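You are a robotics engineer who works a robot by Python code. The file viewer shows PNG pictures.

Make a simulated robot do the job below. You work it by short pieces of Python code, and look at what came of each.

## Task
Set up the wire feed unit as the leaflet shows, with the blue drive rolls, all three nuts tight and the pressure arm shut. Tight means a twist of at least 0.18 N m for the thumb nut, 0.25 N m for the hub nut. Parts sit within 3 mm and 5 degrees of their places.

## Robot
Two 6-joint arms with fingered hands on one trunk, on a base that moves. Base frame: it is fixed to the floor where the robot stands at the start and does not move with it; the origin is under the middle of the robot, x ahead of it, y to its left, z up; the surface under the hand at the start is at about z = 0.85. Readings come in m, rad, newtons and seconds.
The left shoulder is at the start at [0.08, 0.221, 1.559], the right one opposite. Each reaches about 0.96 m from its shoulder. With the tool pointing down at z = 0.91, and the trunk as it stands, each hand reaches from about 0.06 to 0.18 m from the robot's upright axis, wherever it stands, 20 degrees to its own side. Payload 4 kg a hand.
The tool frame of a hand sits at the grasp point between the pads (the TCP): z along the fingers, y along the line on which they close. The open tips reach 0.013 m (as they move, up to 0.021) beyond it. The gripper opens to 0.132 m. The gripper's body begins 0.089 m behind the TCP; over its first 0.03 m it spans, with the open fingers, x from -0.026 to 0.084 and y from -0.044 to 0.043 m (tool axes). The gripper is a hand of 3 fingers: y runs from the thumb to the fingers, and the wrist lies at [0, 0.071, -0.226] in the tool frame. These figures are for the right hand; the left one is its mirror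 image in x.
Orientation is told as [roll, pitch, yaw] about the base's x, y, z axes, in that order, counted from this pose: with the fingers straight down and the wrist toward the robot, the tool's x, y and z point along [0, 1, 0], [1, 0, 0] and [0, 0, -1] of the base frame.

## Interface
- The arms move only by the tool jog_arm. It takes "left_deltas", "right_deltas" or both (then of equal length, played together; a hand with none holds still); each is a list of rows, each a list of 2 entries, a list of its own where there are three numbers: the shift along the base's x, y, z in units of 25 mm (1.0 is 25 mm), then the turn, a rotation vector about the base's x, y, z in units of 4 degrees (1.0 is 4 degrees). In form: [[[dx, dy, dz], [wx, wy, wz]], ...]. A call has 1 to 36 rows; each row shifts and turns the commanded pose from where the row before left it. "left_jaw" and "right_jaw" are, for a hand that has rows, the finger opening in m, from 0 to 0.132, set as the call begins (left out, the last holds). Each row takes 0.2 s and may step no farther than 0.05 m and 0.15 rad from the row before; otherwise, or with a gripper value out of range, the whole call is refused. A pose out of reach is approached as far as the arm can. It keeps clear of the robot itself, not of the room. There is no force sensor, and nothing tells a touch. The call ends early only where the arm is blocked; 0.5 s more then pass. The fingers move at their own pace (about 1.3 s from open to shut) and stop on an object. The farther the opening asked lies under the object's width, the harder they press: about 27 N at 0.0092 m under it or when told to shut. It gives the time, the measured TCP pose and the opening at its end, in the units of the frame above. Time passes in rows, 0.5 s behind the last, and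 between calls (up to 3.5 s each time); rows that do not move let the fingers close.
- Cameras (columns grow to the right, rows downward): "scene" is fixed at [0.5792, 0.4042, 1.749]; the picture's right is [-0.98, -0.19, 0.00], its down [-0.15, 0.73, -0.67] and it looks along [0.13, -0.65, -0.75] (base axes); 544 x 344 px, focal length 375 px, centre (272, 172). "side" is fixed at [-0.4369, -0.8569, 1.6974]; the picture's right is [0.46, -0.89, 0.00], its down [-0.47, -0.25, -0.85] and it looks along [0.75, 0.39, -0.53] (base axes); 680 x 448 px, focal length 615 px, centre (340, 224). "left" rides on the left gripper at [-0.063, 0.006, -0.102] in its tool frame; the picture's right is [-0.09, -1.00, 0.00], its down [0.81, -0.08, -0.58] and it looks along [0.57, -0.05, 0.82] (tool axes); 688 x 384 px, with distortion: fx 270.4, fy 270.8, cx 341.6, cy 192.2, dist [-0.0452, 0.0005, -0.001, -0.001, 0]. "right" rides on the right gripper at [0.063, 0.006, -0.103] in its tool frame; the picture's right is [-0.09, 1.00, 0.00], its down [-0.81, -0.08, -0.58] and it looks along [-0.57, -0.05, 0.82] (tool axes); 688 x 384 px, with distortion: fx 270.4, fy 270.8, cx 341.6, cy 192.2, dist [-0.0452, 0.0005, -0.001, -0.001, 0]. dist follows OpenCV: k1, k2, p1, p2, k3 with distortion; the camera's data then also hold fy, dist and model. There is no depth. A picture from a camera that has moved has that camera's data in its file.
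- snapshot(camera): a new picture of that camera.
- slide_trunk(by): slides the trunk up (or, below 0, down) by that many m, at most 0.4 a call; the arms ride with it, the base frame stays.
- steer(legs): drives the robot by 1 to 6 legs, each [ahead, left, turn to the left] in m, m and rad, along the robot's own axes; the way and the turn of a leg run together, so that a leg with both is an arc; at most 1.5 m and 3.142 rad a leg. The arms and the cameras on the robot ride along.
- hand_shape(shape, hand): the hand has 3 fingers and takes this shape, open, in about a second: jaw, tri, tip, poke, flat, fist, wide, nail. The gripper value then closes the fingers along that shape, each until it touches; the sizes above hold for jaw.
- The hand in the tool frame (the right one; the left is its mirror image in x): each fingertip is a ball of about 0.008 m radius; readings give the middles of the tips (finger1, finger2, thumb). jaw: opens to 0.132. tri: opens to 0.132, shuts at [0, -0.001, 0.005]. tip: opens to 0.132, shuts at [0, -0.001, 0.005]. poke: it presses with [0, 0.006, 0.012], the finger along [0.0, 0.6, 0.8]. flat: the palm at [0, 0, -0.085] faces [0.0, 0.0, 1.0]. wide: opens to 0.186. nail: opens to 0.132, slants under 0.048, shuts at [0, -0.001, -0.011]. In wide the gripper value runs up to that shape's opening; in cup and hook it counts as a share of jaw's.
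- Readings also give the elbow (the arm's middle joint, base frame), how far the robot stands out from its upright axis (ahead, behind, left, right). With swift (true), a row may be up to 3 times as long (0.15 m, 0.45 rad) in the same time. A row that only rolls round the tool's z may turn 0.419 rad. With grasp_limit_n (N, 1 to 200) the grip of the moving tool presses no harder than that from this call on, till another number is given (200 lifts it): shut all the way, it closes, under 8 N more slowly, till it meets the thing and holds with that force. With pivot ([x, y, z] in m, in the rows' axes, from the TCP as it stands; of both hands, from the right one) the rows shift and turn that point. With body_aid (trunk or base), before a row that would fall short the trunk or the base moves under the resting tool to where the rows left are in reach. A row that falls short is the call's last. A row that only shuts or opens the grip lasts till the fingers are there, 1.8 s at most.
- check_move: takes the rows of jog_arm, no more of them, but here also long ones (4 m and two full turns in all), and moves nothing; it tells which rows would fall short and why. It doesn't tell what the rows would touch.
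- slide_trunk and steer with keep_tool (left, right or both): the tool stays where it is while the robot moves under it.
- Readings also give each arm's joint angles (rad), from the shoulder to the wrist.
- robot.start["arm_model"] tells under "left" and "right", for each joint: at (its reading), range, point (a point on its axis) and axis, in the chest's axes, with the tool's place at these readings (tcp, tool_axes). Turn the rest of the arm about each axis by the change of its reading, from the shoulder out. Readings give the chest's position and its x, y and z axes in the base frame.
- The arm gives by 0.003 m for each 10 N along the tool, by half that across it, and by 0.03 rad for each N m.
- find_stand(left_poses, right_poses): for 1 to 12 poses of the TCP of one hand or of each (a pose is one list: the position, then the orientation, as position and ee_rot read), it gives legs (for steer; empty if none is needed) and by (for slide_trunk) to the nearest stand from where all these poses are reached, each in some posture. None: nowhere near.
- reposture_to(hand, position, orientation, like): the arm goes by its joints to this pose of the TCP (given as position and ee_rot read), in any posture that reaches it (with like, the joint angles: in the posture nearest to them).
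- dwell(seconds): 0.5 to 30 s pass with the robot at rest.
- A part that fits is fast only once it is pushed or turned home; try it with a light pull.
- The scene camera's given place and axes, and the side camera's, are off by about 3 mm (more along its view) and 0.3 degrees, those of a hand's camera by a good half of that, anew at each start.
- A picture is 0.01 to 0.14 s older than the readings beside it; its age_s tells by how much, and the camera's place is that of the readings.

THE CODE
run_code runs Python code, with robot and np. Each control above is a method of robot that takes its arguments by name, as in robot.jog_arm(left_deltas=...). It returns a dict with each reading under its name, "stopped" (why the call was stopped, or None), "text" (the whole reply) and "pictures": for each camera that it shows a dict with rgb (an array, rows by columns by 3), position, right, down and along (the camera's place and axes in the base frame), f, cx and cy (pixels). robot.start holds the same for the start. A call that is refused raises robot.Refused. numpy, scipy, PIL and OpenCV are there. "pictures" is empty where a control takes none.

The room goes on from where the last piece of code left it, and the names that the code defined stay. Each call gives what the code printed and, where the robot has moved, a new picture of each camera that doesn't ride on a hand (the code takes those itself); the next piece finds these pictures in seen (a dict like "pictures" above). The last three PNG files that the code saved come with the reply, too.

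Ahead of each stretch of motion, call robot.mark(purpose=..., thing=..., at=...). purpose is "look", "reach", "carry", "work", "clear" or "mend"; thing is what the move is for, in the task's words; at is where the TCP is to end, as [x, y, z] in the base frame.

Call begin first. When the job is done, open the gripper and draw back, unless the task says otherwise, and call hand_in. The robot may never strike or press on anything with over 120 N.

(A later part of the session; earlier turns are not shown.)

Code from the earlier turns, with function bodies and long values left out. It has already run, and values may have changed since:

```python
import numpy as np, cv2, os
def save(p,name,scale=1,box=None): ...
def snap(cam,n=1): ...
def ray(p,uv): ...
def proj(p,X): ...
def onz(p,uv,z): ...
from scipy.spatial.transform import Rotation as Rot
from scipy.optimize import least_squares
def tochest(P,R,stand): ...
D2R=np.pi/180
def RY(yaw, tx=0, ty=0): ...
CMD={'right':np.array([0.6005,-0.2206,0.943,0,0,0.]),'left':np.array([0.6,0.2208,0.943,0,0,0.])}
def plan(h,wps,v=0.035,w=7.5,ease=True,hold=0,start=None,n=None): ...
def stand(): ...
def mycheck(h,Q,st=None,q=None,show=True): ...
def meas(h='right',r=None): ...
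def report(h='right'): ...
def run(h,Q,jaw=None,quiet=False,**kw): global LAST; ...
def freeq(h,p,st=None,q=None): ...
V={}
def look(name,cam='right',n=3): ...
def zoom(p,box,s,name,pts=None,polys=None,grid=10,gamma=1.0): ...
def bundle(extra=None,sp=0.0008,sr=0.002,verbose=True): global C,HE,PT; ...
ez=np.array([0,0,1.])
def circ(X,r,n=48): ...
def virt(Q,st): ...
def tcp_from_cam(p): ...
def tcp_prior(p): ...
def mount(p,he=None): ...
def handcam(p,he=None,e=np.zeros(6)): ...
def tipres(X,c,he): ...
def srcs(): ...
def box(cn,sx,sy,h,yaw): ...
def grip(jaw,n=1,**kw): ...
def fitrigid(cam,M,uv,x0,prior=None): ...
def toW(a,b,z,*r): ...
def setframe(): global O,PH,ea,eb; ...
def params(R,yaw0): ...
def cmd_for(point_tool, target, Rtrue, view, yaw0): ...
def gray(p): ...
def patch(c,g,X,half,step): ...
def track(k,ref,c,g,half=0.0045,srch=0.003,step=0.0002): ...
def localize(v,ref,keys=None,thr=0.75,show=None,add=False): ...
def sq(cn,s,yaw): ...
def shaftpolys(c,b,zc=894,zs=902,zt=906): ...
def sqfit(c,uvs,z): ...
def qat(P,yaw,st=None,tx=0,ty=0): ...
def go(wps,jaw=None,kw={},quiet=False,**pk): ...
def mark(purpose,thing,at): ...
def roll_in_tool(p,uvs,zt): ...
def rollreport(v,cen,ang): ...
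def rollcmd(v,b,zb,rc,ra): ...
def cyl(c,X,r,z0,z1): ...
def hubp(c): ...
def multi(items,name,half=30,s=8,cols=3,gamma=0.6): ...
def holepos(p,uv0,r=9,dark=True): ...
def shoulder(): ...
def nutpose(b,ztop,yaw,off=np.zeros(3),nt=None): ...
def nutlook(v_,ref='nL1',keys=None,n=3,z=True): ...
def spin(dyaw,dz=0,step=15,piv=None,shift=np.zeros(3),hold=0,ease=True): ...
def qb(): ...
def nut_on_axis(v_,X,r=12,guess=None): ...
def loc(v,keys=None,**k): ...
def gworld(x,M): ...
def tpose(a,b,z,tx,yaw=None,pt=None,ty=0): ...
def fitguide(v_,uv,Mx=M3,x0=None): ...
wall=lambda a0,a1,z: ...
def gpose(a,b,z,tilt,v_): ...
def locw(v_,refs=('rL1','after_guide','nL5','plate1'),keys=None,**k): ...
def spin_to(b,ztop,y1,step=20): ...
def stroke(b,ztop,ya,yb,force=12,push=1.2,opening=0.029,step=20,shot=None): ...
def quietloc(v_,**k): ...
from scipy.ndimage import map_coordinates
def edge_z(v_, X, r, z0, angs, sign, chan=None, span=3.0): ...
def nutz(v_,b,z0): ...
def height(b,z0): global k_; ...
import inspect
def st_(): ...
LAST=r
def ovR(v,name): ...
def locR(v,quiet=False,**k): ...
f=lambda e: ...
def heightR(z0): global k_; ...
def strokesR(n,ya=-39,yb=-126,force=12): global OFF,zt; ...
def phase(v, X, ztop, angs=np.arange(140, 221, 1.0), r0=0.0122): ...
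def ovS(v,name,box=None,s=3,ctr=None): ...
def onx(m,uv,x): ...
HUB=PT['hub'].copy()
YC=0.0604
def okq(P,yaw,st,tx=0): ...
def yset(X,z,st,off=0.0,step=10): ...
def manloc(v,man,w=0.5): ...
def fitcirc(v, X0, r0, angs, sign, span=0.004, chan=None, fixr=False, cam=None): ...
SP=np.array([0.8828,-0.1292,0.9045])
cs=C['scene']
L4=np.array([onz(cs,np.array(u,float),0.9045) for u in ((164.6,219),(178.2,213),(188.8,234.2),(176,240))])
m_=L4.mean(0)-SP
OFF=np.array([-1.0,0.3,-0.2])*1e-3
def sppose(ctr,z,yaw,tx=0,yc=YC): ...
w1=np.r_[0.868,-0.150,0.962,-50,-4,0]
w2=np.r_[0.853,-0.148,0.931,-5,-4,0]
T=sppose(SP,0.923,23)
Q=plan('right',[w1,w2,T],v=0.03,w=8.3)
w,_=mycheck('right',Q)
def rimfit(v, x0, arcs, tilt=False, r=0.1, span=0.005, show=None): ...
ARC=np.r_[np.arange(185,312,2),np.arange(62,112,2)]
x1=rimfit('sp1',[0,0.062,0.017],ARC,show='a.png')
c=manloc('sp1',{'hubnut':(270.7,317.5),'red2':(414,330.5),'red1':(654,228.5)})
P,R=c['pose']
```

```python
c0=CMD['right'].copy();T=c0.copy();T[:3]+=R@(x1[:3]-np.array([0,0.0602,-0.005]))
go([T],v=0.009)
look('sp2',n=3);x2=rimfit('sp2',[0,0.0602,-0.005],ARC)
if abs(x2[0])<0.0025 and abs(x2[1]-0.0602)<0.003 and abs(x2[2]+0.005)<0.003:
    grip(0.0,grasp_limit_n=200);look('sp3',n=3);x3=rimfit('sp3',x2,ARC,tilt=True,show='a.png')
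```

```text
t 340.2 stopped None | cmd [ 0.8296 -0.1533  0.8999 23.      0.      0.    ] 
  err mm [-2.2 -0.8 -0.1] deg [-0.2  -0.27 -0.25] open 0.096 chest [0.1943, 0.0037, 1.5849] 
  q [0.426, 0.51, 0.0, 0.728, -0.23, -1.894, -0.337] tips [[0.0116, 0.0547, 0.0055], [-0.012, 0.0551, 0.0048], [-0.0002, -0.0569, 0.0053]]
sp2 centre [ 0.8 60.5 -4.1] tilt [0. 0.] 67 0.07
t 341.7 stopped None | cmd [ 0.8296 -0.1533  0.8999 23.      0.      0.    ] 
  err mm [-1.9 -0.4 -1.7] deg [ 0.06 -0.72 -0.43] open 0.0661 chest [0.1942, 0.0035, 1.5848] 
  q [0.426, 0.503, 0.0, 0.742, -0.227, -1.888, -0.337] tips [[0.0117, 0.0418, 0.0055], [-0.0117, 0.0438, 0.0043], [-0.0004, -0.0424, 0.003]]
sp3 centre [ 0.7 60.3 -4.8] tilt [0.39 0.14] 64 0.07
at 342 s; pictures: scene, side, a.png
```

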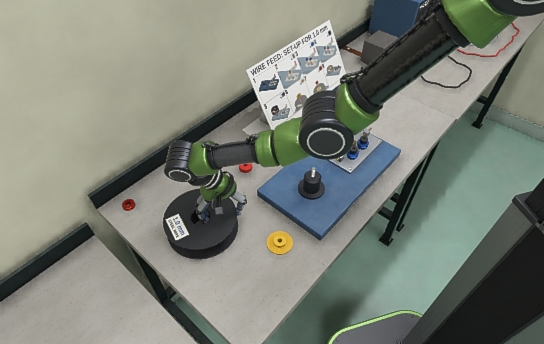

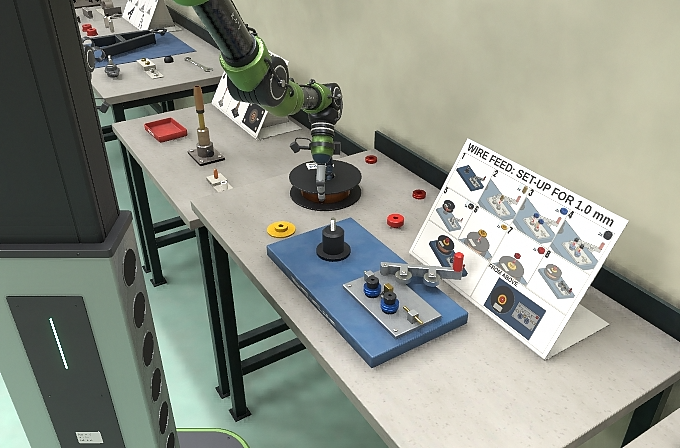

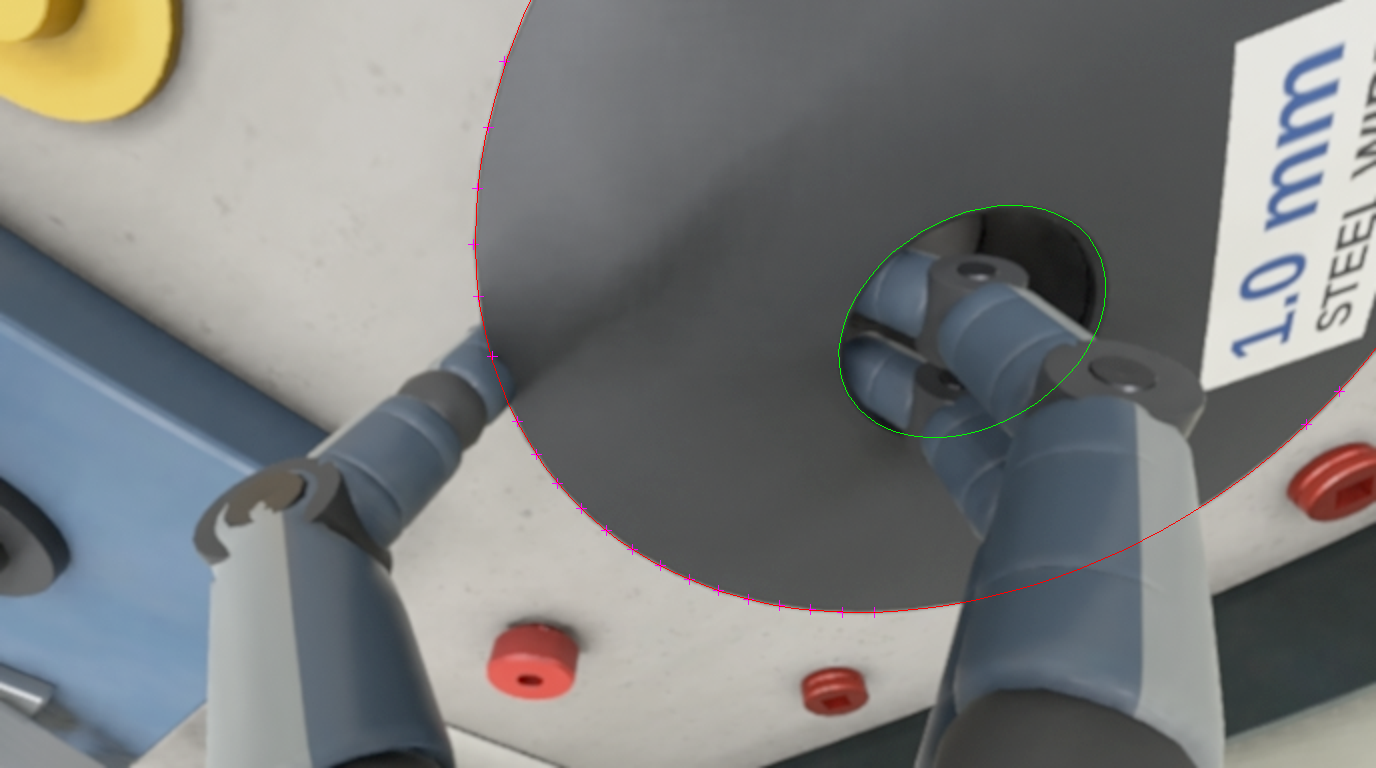

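```python
mark('carry','spool',np.r_[HUB[:2]-RY(131)[:2,1]*YC,0.957])
c0=CMD['right'].copy();T=c0.copy();T[2]+=0.014;T[3]+=0
go([T],v=0.004,hold=1)
look('sp4',n=3);x4=rimfit('sp4',x3,ARC,tilt=True,show='a.png')
zoom(V['sp4'],(180,130,300,240),8,'b.png',gamma=0.7)
zoom(snap('side',3),(270,130,390,230),8,'c.png',gamma=0.7)
```

```text
t 343.1 stopped None | cmd [ 0.8296 -0.1533  0.9139 23.      0.      0.    ] 
  err mm [-2.2  0.1 -6.7] deg [-0.18 -0.01 -0.37] open 0.0661 chest [0.1975, 0.0033, 1.5832] 
  q [0.424, 0.487, 0.0, 0.798, -0.234, -1.941, -0.346] tips [[0.0118, 0.0434, 0.0056], [-0.012, 0.044, 0.0062], [-0.0001, -0.0398, 0.0039]]
sp4 centre [ 0.8 62.  -1.9] tilt [2.89 0.4 ] 68 0.08
at 343 s; pictures: scene, side, a.png, b.png, c.png
```

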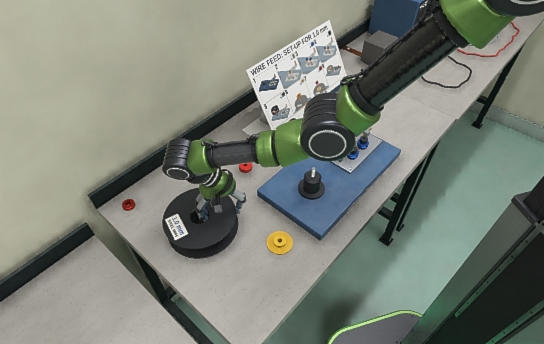

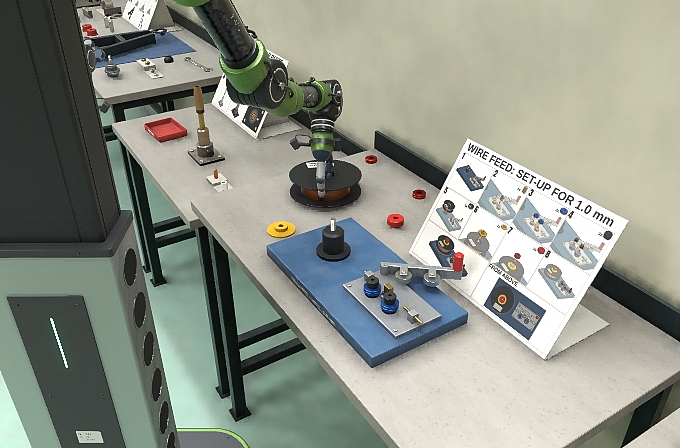

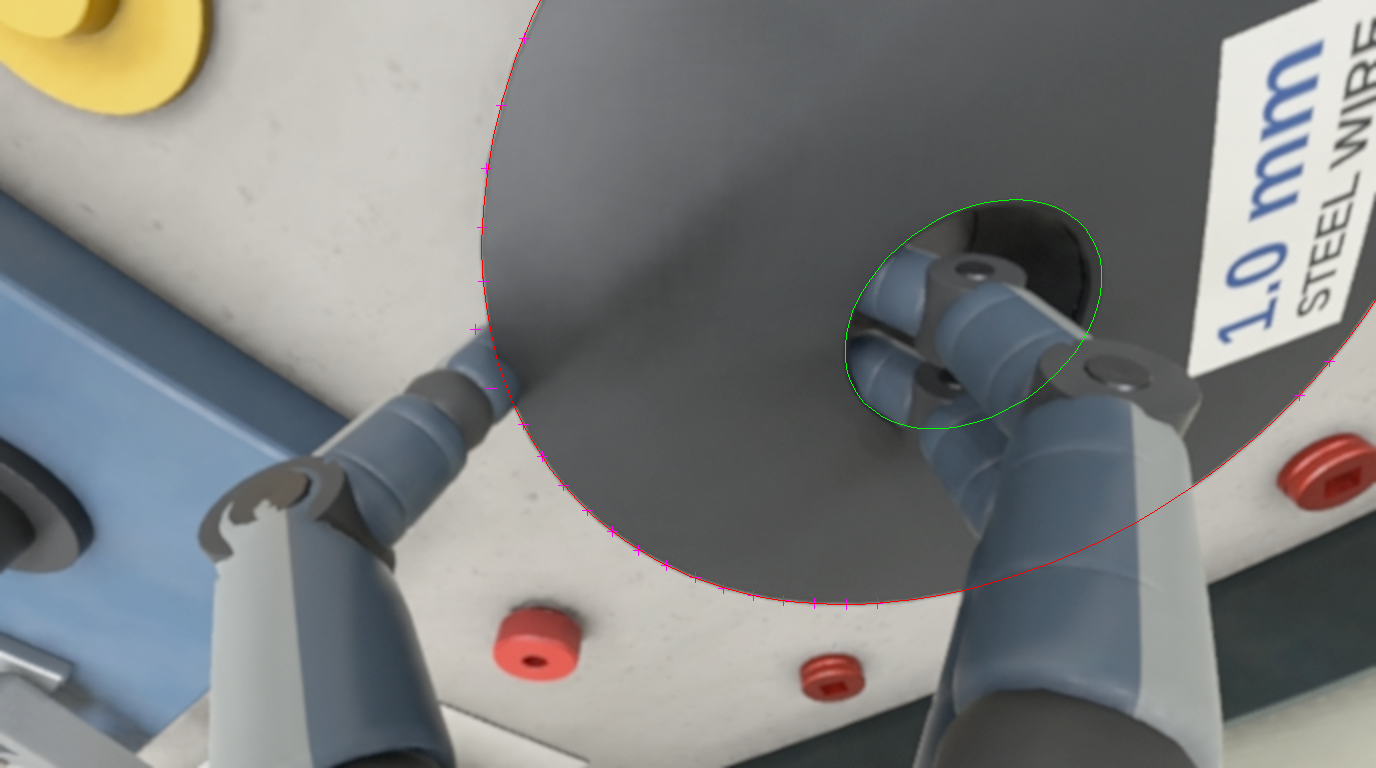

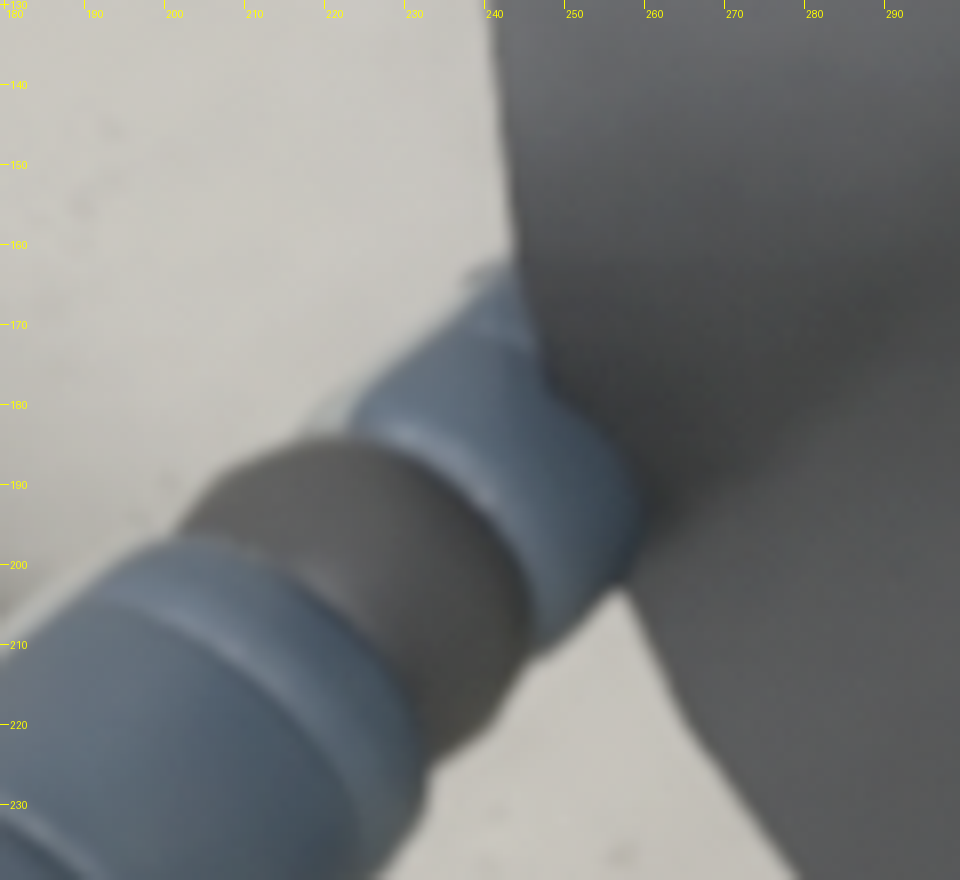

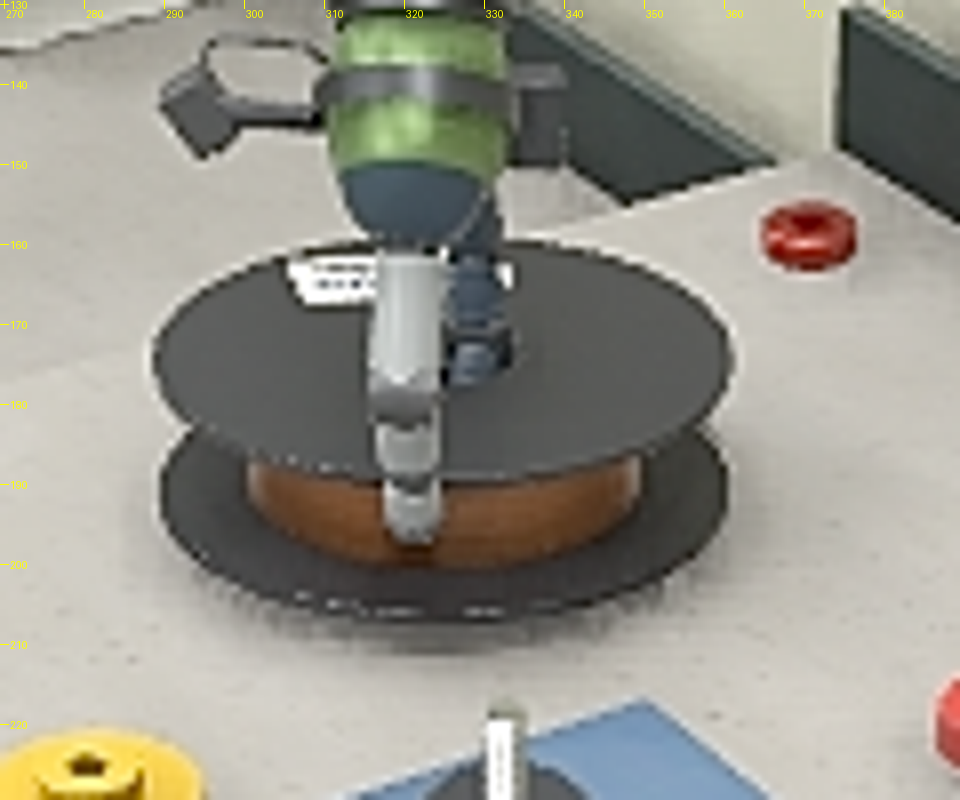

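```python
c0=CMD['right'].copy();T=c0.copy();T[2]+=0.009
go([T],v=0.004,hold=1)
look('sp5',n=3);x5=rimfit('sp5',x4,ARC,tilt=True,show='a.png')
zoom(snap('side',3),(270,130,390,230),8,'c.png',gamma=0.7)
```

```text
t 344.4 stopped None | cmd [ 0.8296 -0.1533  0.9229 23.      0.      0.    ] 
  err mm [-0.6 -0.1 -0.3] deg [-0.32 -0.26  0.03] open 0.0612 chest [0.197, 0.0033, 1.5833] 
  q [0.424, 0.463, 0.0, 0.883, -0.243, -1.993, -0.367] tips [[0.0116, 0.0415, 0.0054], [-0.0119, 0.0424, 0.0049], [-0.0001, -0.0353, 0.002]]
sp5 centre [ 0.9 61.1  1. ] tilt [10.97  0.8 ] 79 0.08
at 344 s; pictures: scene, side, a.png, c.png
```

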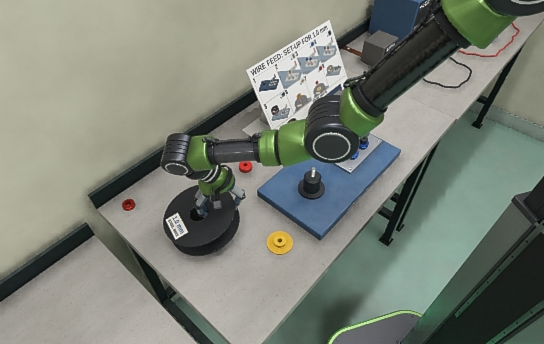

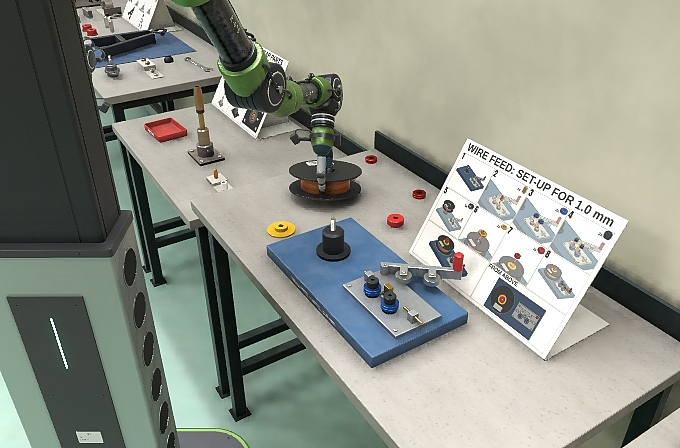

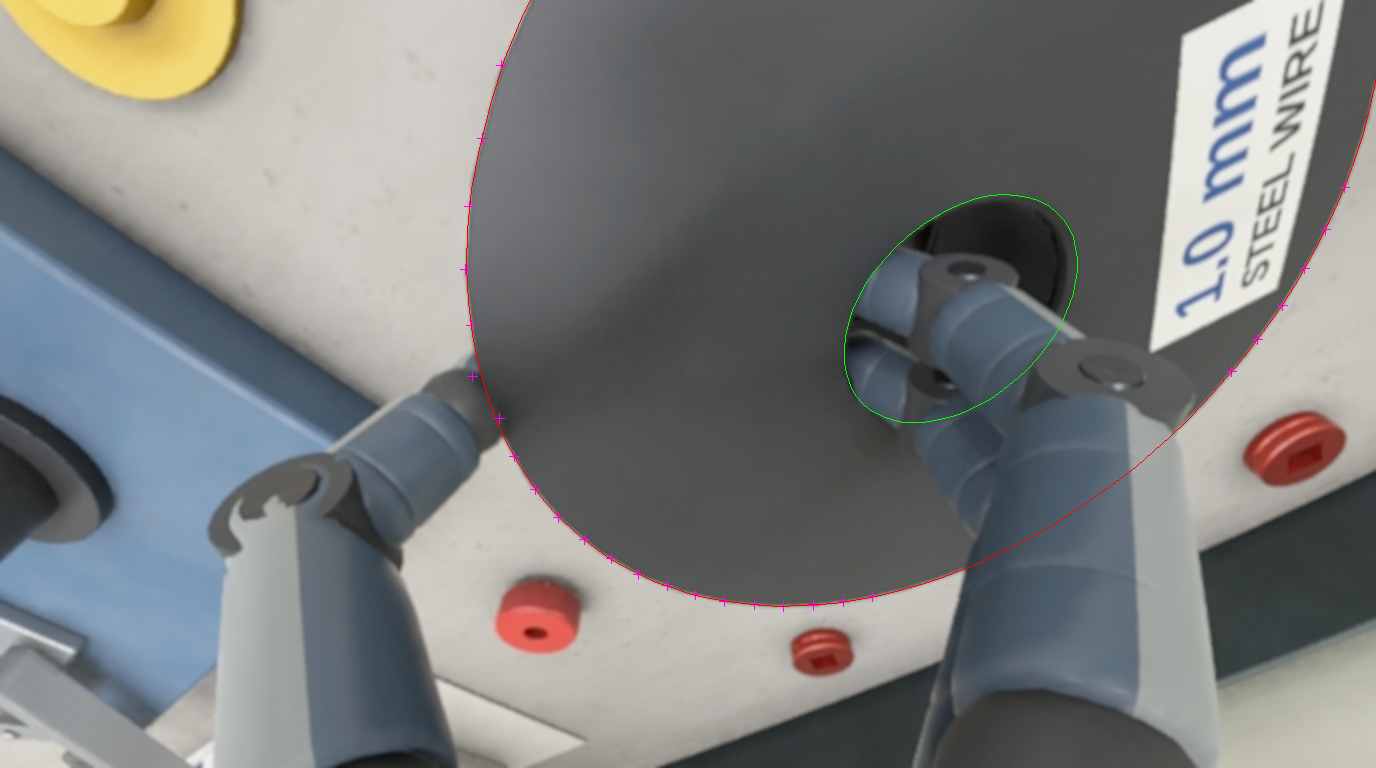

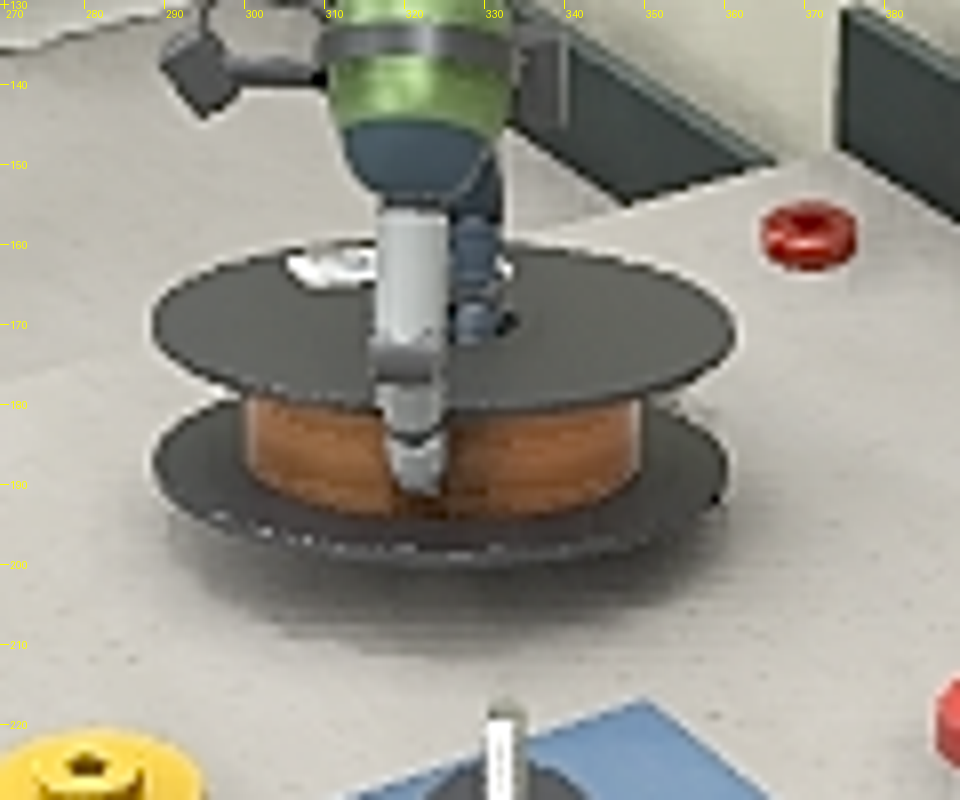

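```python
c0=CMD['right'].copy();R0=RY(*c0[3:])
edge=x5[:3]+Rot.from_rotvec([x5[3],x5[4],0]).as_matrix()@np.array([0,0.1,0.0545]);E=c0[:3]+R0@edge;print(edge*1e3,E)
Q=[np.r_[E-RY(23,-t)@edge,23,-t,0] for t in (0,1.5,4.3,7.1,9.8,11.2)]
Q=np.array(Q);Q[:,2]-=np.linspace(0,0.001,len(Q));print(mycheck('right',Q)[0])
mark('mend','spool',Q[-1,:3])
run('right',np.vstack([Q,Q[-1:]]))
look('sp6',n=3);x6=rimfit('sp6',x5,ARC,tilt=True)
P,R=handcam(V['sp6'])['pose'];n_=R@Rot.from_rotvec([x6[3],x6[4],0]).as_matrix()[:,2];print('world centre',P+R@x6[:3],'tilt',np.degrees(np.arccos(-n_[2])))
zoom(snap('side',3),(270,130,390,230),8,'c.png',gamma=0.7)
```

```text
[  1.7743 148.915   73.5505] [ 0.966  -0.0935  0.8494]
[ 0.864 -0.202  0.923 23.     0.     0.   ] [ 0.47  0.58  0.    0.67 -0.49 -1.76 -0.76] 0.0000
[ 0.863 -0.203  0.919 23.    -1.5    0.   ] [ 0.48  0.56  0.    0.71 -0.47 -1.75 -0.77] 0.0002
[ 0.86  -0.206  0.911 23.    -4.3    0.   ] [ 0.5   0.52  0.    0.76 -0.45 -1.71 -0.79] 0.0000
[ 0.858 -0.208  0.903 23.    -7.1    0.   ] [ 0.52  0.48  0.    0.79 -0.42 -1.68 -0.8 ] 0.0000
[ 0.857 -0.209  0.896 23.    -9.8    0.   ] [ 0.54  0.46  0.    0.82 -0.39 -1.64 -0.82] 0.0000
[  0.856  -0.21    0.892  23.    -11.2     0.   ] [ 0.55  0.44  0.    0.83 -0.38 -1.61 -0.82] 0.0001
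0.00016463563506060507
t 345.8 stopped None | cmd [  0.8559  -0.2101   0.8916  23.     -11.2      0.    ] 
  err mm [-35.1  49.1   1.5] deg [-0.13 -0.88  0.29] open 0.0596 chest [0.1943, 0.004, 1.5842] 
  q [0.501, 0.337, 0.0, 1.012, -0.154, -1.831, -0.452] tips [[0.0117, 0.0389, 0.006], [-0.0119, 0.0413, 0.0046], [-0.0001, -0.0356, 0.0034]]
sp6 centre [ 1.9 59.7  0.7] tilt [10.86 -3.88] 82 0.08
world centre [ 0.8674 -0.1266  0.9048] tilt 2.3245124671483697
at 346 s; pictures: scene, side, c.png
```

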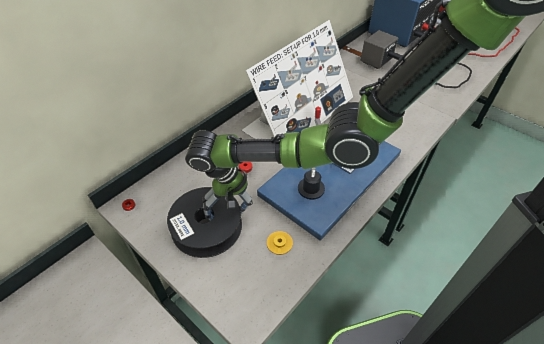

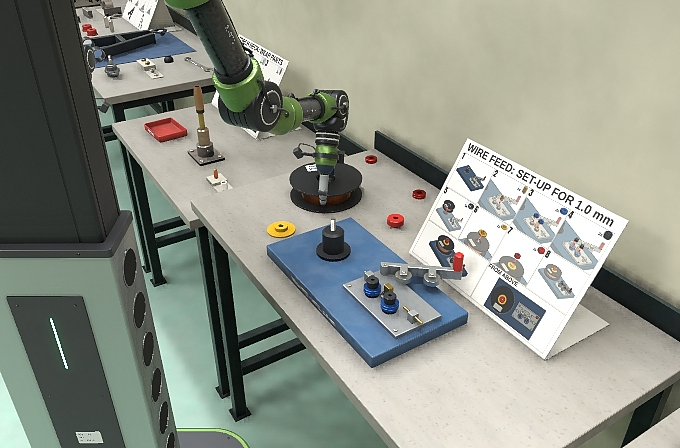

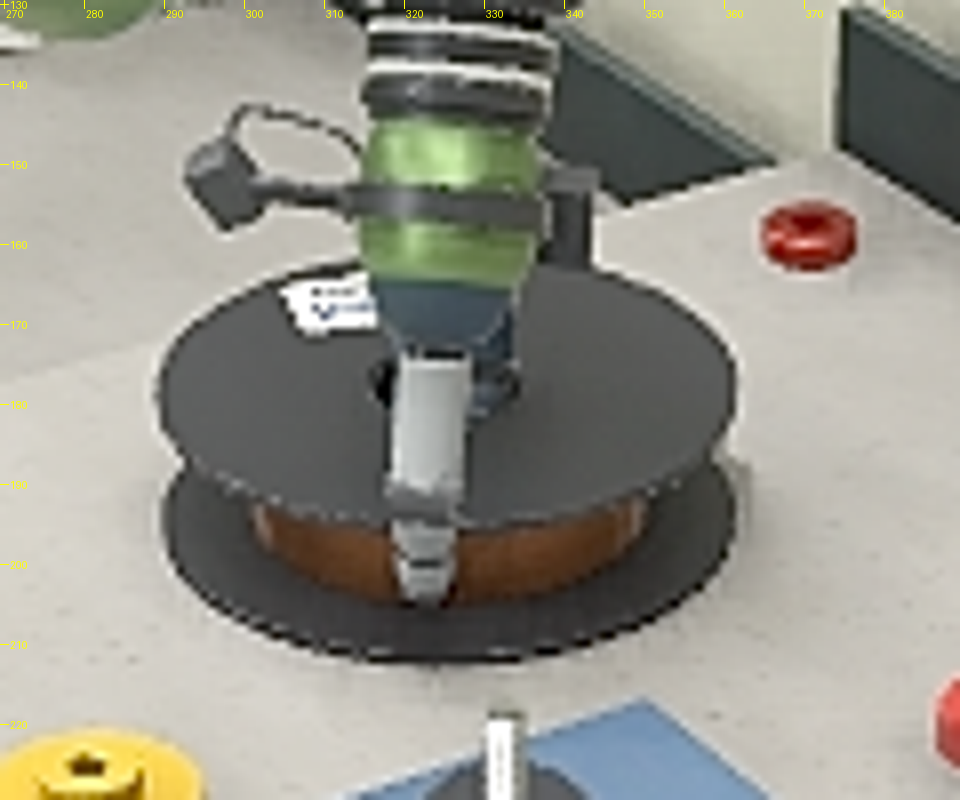

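```python
dR_=RY(23,-11.2)@RY(23,0).T
R0=np.array([[0,1,0],[1,0,0],[0,0,-1.]])
print(RY(0).round(3),RY(23).round(3))
CMD['right']=np.r_[c0[:3]+Q[-1,:3]-Q[0,:3],params(dR_@RY(23),23)]
report()
V['sp6'].pop('prior');V['sp6']['tcp']=meas();V['sp6']['cmd']=CMD['right'].copy()
x6=rimfit('sp6',x5,ARC,tilt=True,show='a.png')
def spworld(v,x):
    P,R=(C.get(v) or handcam(V[v]))['pose'];n_=R@Rot.from_rotvec([x[3],x[4],0]).as_matrix()[:,2];X=P+R@x[:3];print('world centre',X,'tilt',np.degrees(np.arccos(-n_[2])).round(2),n_.round(3));return X
X6=spworld('sp6',x6)
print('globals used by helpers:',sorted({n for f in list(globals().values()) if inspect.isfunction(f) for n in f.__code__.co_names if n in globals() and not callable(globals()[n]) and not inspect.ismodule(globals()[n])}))
```

```text
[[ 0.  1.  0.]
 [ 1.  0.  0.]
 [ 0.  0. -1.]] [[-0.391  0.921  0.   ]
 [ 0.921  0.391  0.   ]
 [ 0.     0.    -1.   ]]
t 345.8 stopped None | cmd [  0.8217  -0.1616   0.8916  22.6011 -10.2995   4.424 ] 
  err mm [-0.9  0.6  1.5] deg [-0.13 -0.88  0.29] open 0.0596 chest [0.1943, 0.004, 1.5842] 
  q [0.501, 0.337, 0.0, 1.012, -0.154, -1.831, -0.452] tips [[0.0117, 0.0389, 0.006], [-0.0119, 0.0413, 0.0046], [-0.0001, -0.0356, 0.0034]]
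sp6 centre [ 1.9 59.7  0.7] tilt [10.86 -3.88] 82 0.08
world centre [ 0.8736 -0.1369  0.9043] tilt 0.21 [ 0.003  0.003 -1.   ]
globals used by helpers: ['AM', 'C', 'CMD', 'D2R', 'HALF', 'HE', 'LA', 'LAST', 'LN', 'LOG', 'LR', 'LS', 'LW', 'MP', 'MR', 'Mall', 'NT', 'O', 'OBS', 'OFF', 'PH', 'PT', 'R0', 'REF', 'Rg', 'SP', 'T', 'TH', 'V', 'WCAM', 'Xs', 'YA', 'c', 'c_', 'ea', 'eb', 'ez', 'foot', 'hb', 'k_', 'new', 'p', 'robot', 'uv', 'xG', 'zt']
at 346 s; pictures: a.png
```

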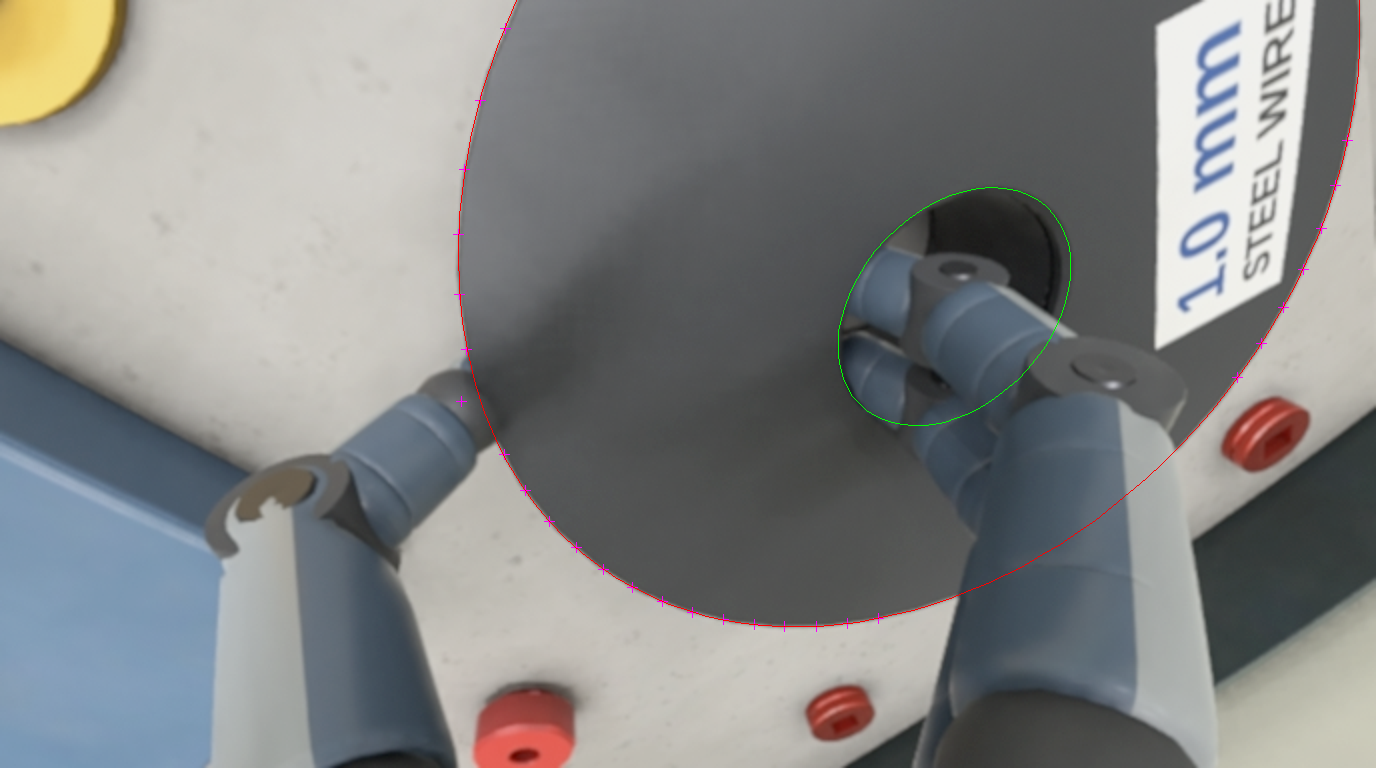

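```python
SP=X6.copy();SP[2]=0.9045
sd=snap('side',6);cs=dict(C['side']);cs['rgb']=sd['rgb']
polys=[proj(cs,circ([SP[0],SP[1],z],r)) for z,r in ((0.9045,0.1),(0.853,0.1),(0.853,0.068),(0.88,0.068))]
zoom(sd,(280,150,375,220),12,'a.png',polys=polys,gamma=0.7)
def gpose(ctr,yaw,th,o,rf,df,off=None):
    # finger balls at rf (mm) from the axis toward the thumb and df below the spool's top; hand leaning th deg to the thumb side
    off=OFF if off is None else off
    F=np.array(ctr)-RY(yaw)[:,1]*rf/1e3-ez*df/1e3
    return np.r_[F-RY(yaw,-th)@np.array([0,o/2+0.008,0.005])-off,yaw,-th,0]
def qof(p,seed=None):
    st=stand();Pc,Rc=tochest(p[:3],RY(*p[3:]),st);dirn=np.arctan2(Pc[1]+0.22,Pc[0]-0.074);rel=p[3]*D2R-st[2]-dirn
    return freeq('right',p,st,np.array([-dirn,.4,0,1.2,0,-1.5,-rel]) if seed is None else seed)
for yaw in (23,0,-30,-50,-70,-90):
    print('pick',yaw,[qof(gpose(SP,yaw,th,0.058,12,10))[0][[0,1,3,4,5,6]].round(2) for th in (14,25)])
for yaw in (20,40,58,78,100,131):
    print('hub',yaw,[qof(gpose(np.r_[HUB[:2],z],yaw,th,0.058,12,10))[0][[0,1,3,4,5,6]].round(2) for z,th in ((1.04,25),(0.96,25),(0.96,40))])
```

```text
pick 23 [array([ 0.47,  0.32,  1.02, -0.17, -1.76, -0.39]), array([ 0.51,  0.2 ,  1.16, -0.11, -1.6 , -0.42])]
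pick 0 [array([ 0.44,  0.31,  1.03,  0.02, -1.8 ,  0.04]), array([ 0.44,  0.18,  1.19,  0.01, -1.63,  0.04])]
pick -30 [array([ 0.4 ,  0.33,  1.  ,  0.25, -1.71,  0.59]), array([ 0.35,  0.23,  1.13,  0.16, -1.57,  0.64])]
pick -50 [array([ 0.39,  0.36,  0.95,  0.37, -1.59,  0.92]), array([ 0.31,  0.29,  1.03,  0.23, -1.47,  1.  ])]
pick -70 [array([ 0.38,  0.41,  0.89,  0.44, -1.43,  1.23]), array([ 0.29,  0.39,  0.89,  0.27, -1.33,  1.34])]
pick -90 [array([ 0.37,  0.46,  0.81,  0.48, -1.25,  1.53]), array([ 0.29,  0.5 ,  0.7 ,  0.28, -1.17,  1.65])]
hub 20 [array([ 1.3 , -0.38,  2.15, -0.26, -1.87, -1.23]), array([ 1.3 , -0.37,  1.91, -0.24, -1.64, -1.18]), array([ 1.53, -0.4 ,  1.86, -0.  , -1.46, -1.4 ])]
hub 40 [array([ 1.32, -0.3 ,  2.09, -0.27, -1.79, -1.6 ]), array([ 1.33, -0.3 ,  1.86, -0.27, -1.57, -1.54]), array([ 1.53, -0.28,  1.77, -0.  , -1.49, -1.75])]
hub 58 [array([ 1.31, -0.24,  2.04, -0.26, -1.73, -1.9 ]), array([ 1.31, -0.24,  1.81, -0.26, -1.5 , -1.84]), array([ 1.49, -0.18,  1.68, -0.  , -1.51, -2.02])]
hub 78 [array([ 1.28, -0.17,  1.98, -0.22, -1.66, -2.2 ]), array([ 1.28, -0.17,  1.75, -0.22, -1.43, -2.14]), array([ 1.41, -0.07,  1.58, -0.  , -1.51, -2.29])]
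hub 100 [array([ 1.21, -0.11,  1.92, -0.16, -1.61, -2.5 ]), array([ 1.21, -0.11,  1.69, -0.17, -1.38, -2.47]), array([ 1.3 ,  0.02,  1.48, -0.  , -1.5 , -2.57])]
hub 131 [array([ 1.1 , -0.06,  1.87, -0.06, -1.56, -2.92]), array([ 1.1 , -0.06,  1.64, -0.06, -1.33, -2.9 ]), array([ 1.14,  0.09,  1.39, -0.  , -1.49, -2.94])]
at 346 s; pictures: a.png
```

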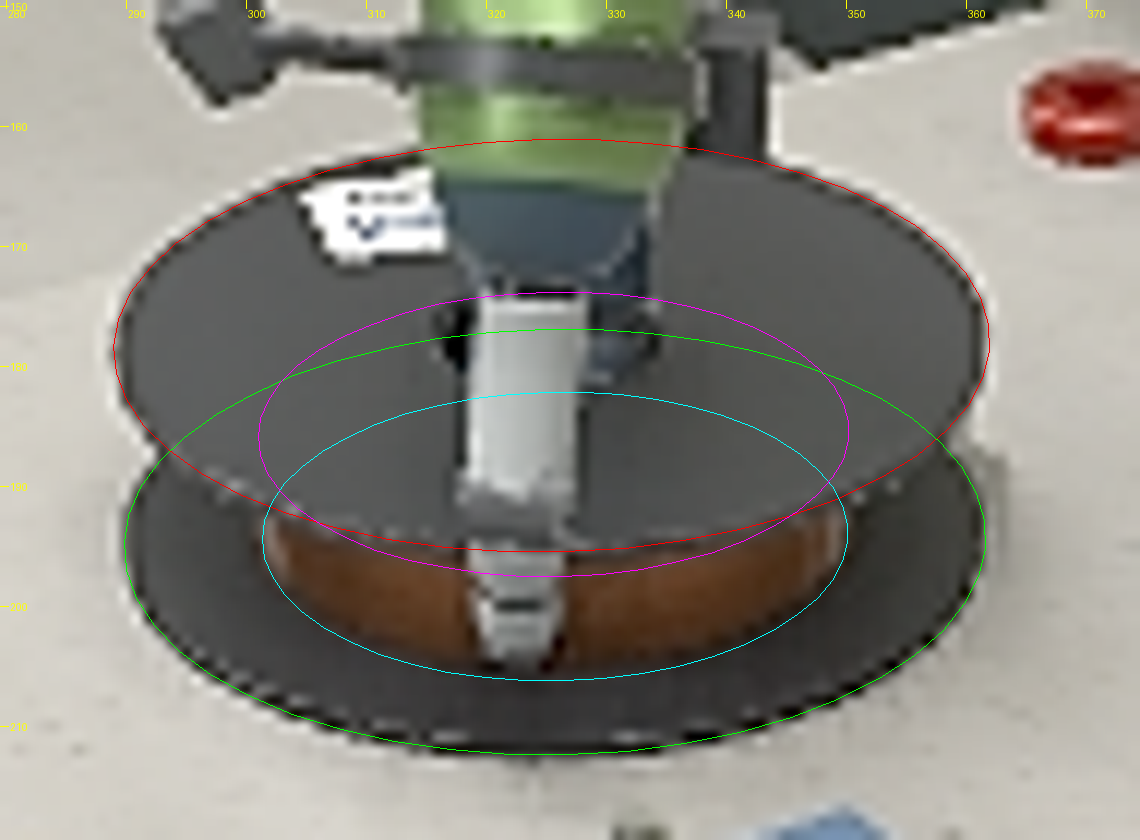

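```python
c=handcam(V['sp6']);P,R=c['pose'];OFF=np.array([-1.3,0.0,0.0])*1e-3
A=onz(c,np.array([578.3,12.3]),0.9045);B=onz(c,np.array([578,174.5]),0.9045);m_=(A+B)/2-SP
LAB=np.degrees(np.arctan2(m_[1],m_[0]));print('label',LAB,np.degrees(np.arctan2(*(A-B)[[1,0]]))-90)
TA=gpose(SP,17,20,0.074,7,9);TB=gpose(SP,17,27,0.054,14,8.7)
mark('mend','spool',TB[:3])
Q=plan('right',[TA],v=0.008,w=3);print(mycheck('right',Q,show=False))
run('right',np.vstack([Q[:1],Q]),jaw=0.074,grasp_limit_n=4)
look('sp7',n=3);x7=rimfit('sp7',np.r_[RY(*TA[3:]).T@(SP-TA[:3]-OFF),np.radians(20),0],ARC,tilt=True,show='a.png')
def inspool(x,pts):
    Rs=Rot.from_rotvec([x[3],x[4],0]).as_matrix();Y=(np.array(pts)-x[:3])@Rs*1e3
    print('tips in spool frame (x, y, depth | radius):',[(y.round(1).tolist(),round(float(np.hypot(*y[:2])),1)) for y in Y])
inspool(x7,LAST['right_fingertips']);spworld('sp7',x7)
```

```text
label 43.17207190671923 44.130209941537714
(np.float64(8.672384959897336e-05), array([ 0.4778,  0.2405,  0.    ,  1.116 , -0.1018, -1.6942, -0.2907]))
t 348.6 stopped None | cmd [  0.8261  -0.1518   0.8848  17.     -20.       0.    ] 
  err mm [-2.8  0.1 -0.5] deg [-0.19 -0.11 -0.18] open 0.0738 chest [0.1918, 0.003, 1.5843] 
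  q [0.476, 0.223, 0.0, 1.152, -0.101, -1.707, -0.284] tips [[0.0118, 0.0447, 0.0053], [-0.0119, 0.0461, 0.0048], [0.0006, -0.0457, 0.0037]]
sp7 centre [-0.1 56.   0. ] tilt [20.03  0.11] 82 0.11
tips in spool frame (x, y, depth | radius): [([11.9, -8.8, 8.8], 14.8), ([-11.8, -7.7, 7.8], 14.1), ([0.7, -94.3, 38.3], 94.3)]
world centre [ 0.8734 -0.1362  0.904 ] tilt 0.18 [ 0.002 -0.003 -1.   ]
at 349 s; pictures: scene, side, a.png
```

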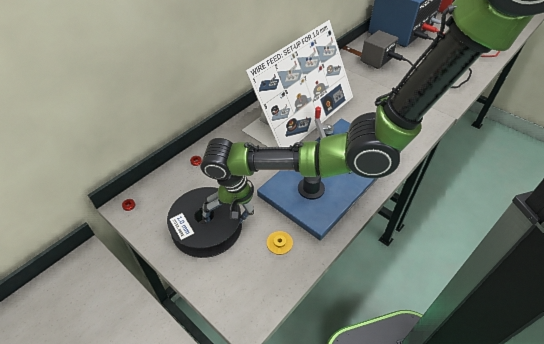

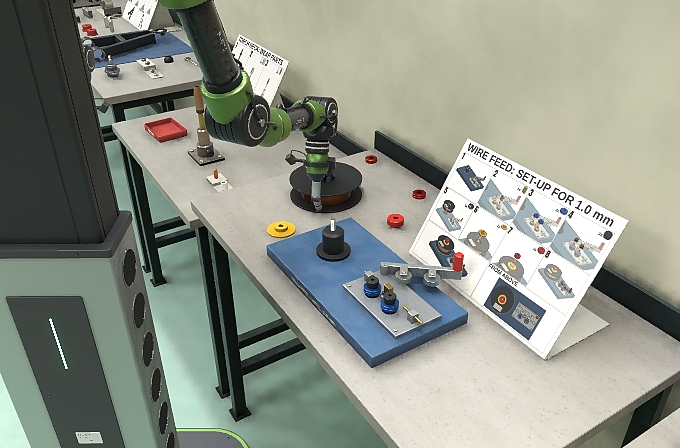

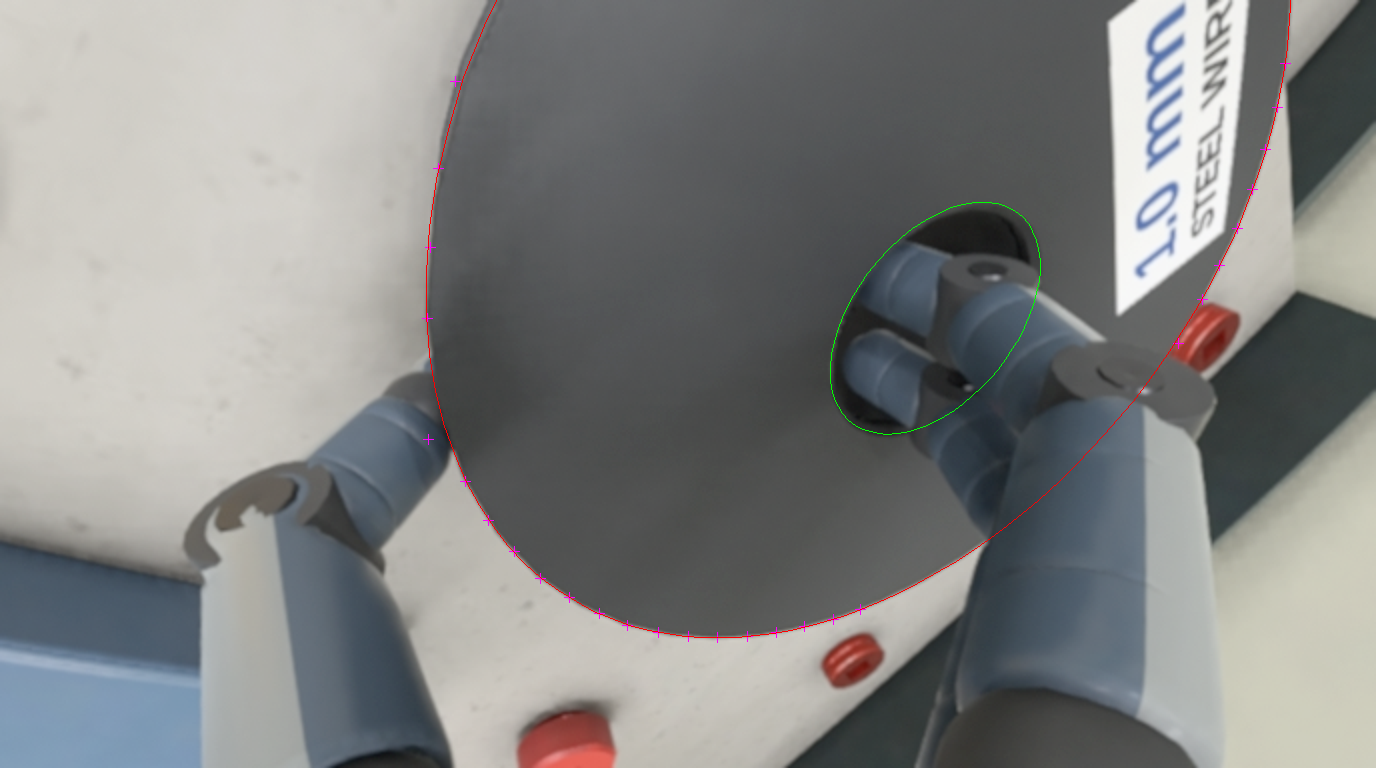

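```python
OFF=np.array([-2.4,-0.3,0.0])*1e-3
TB=gpose(SP,17,27,0.054,14,9.0)
Q=plan('right',[TB],v=0.008,w=2.4)
run('right',np.vstack([Q[:1],Q,Q[-1:]]),jaw=0.054,grasp_limit_n=4)
ARC2=np.r_[np.arange(180,255,2),np.arange(60,135,2)]
look('sp8',n=3);x8=rimfit('sp8',np.r_[RY(*TB[3:]).T@(SP-TB[:3]-OFF),np.radians(27),0],ARC2,tilt=True,show='a.png')
inspool(x8,LAST['right_fingertips']);spworld('sp8',x8)
zoom(snap('side',4),(280,150,375,220),10,'b.png',gamma=0.6)
```

```text
t 350.8 stopped None | cmd [  0.8306  -0.1504   0.8841  17.     -27.       0.    ] 
  err mm [-2.5  0.6  1.9] deg [-0.41  0.13 -0.11] open 0.0534 chest [0.1913, 0.0031, 1.5844] 
  q [0.492, 0.161, 0.0, 1.227, -0.073, -1.604, -0.297] tips [[0.012, 0.0333, 0.0049], [-0.0121, 0.0355, 0.0056], [-0.0004, -0.0362, 0.0049]]
sp8 centre [ 0.1 51.7  4.2] tilt [26.56  0.3 ] 56 0.1
tips in spool frame (x, y, depth | radius): [([11.9, -16.1, 8.9], 20.1), ([-12.2, -13.9, 8.4], 18.5), ([-0.6, -78.3, 39.9], 78.3)]
world centre [ 0.8732 -0.1357  0.9049] tilt 0.19 [ 0.003  0.    -1.   ]
at 351 s; pictures: scene, side, a.png, b.png
```

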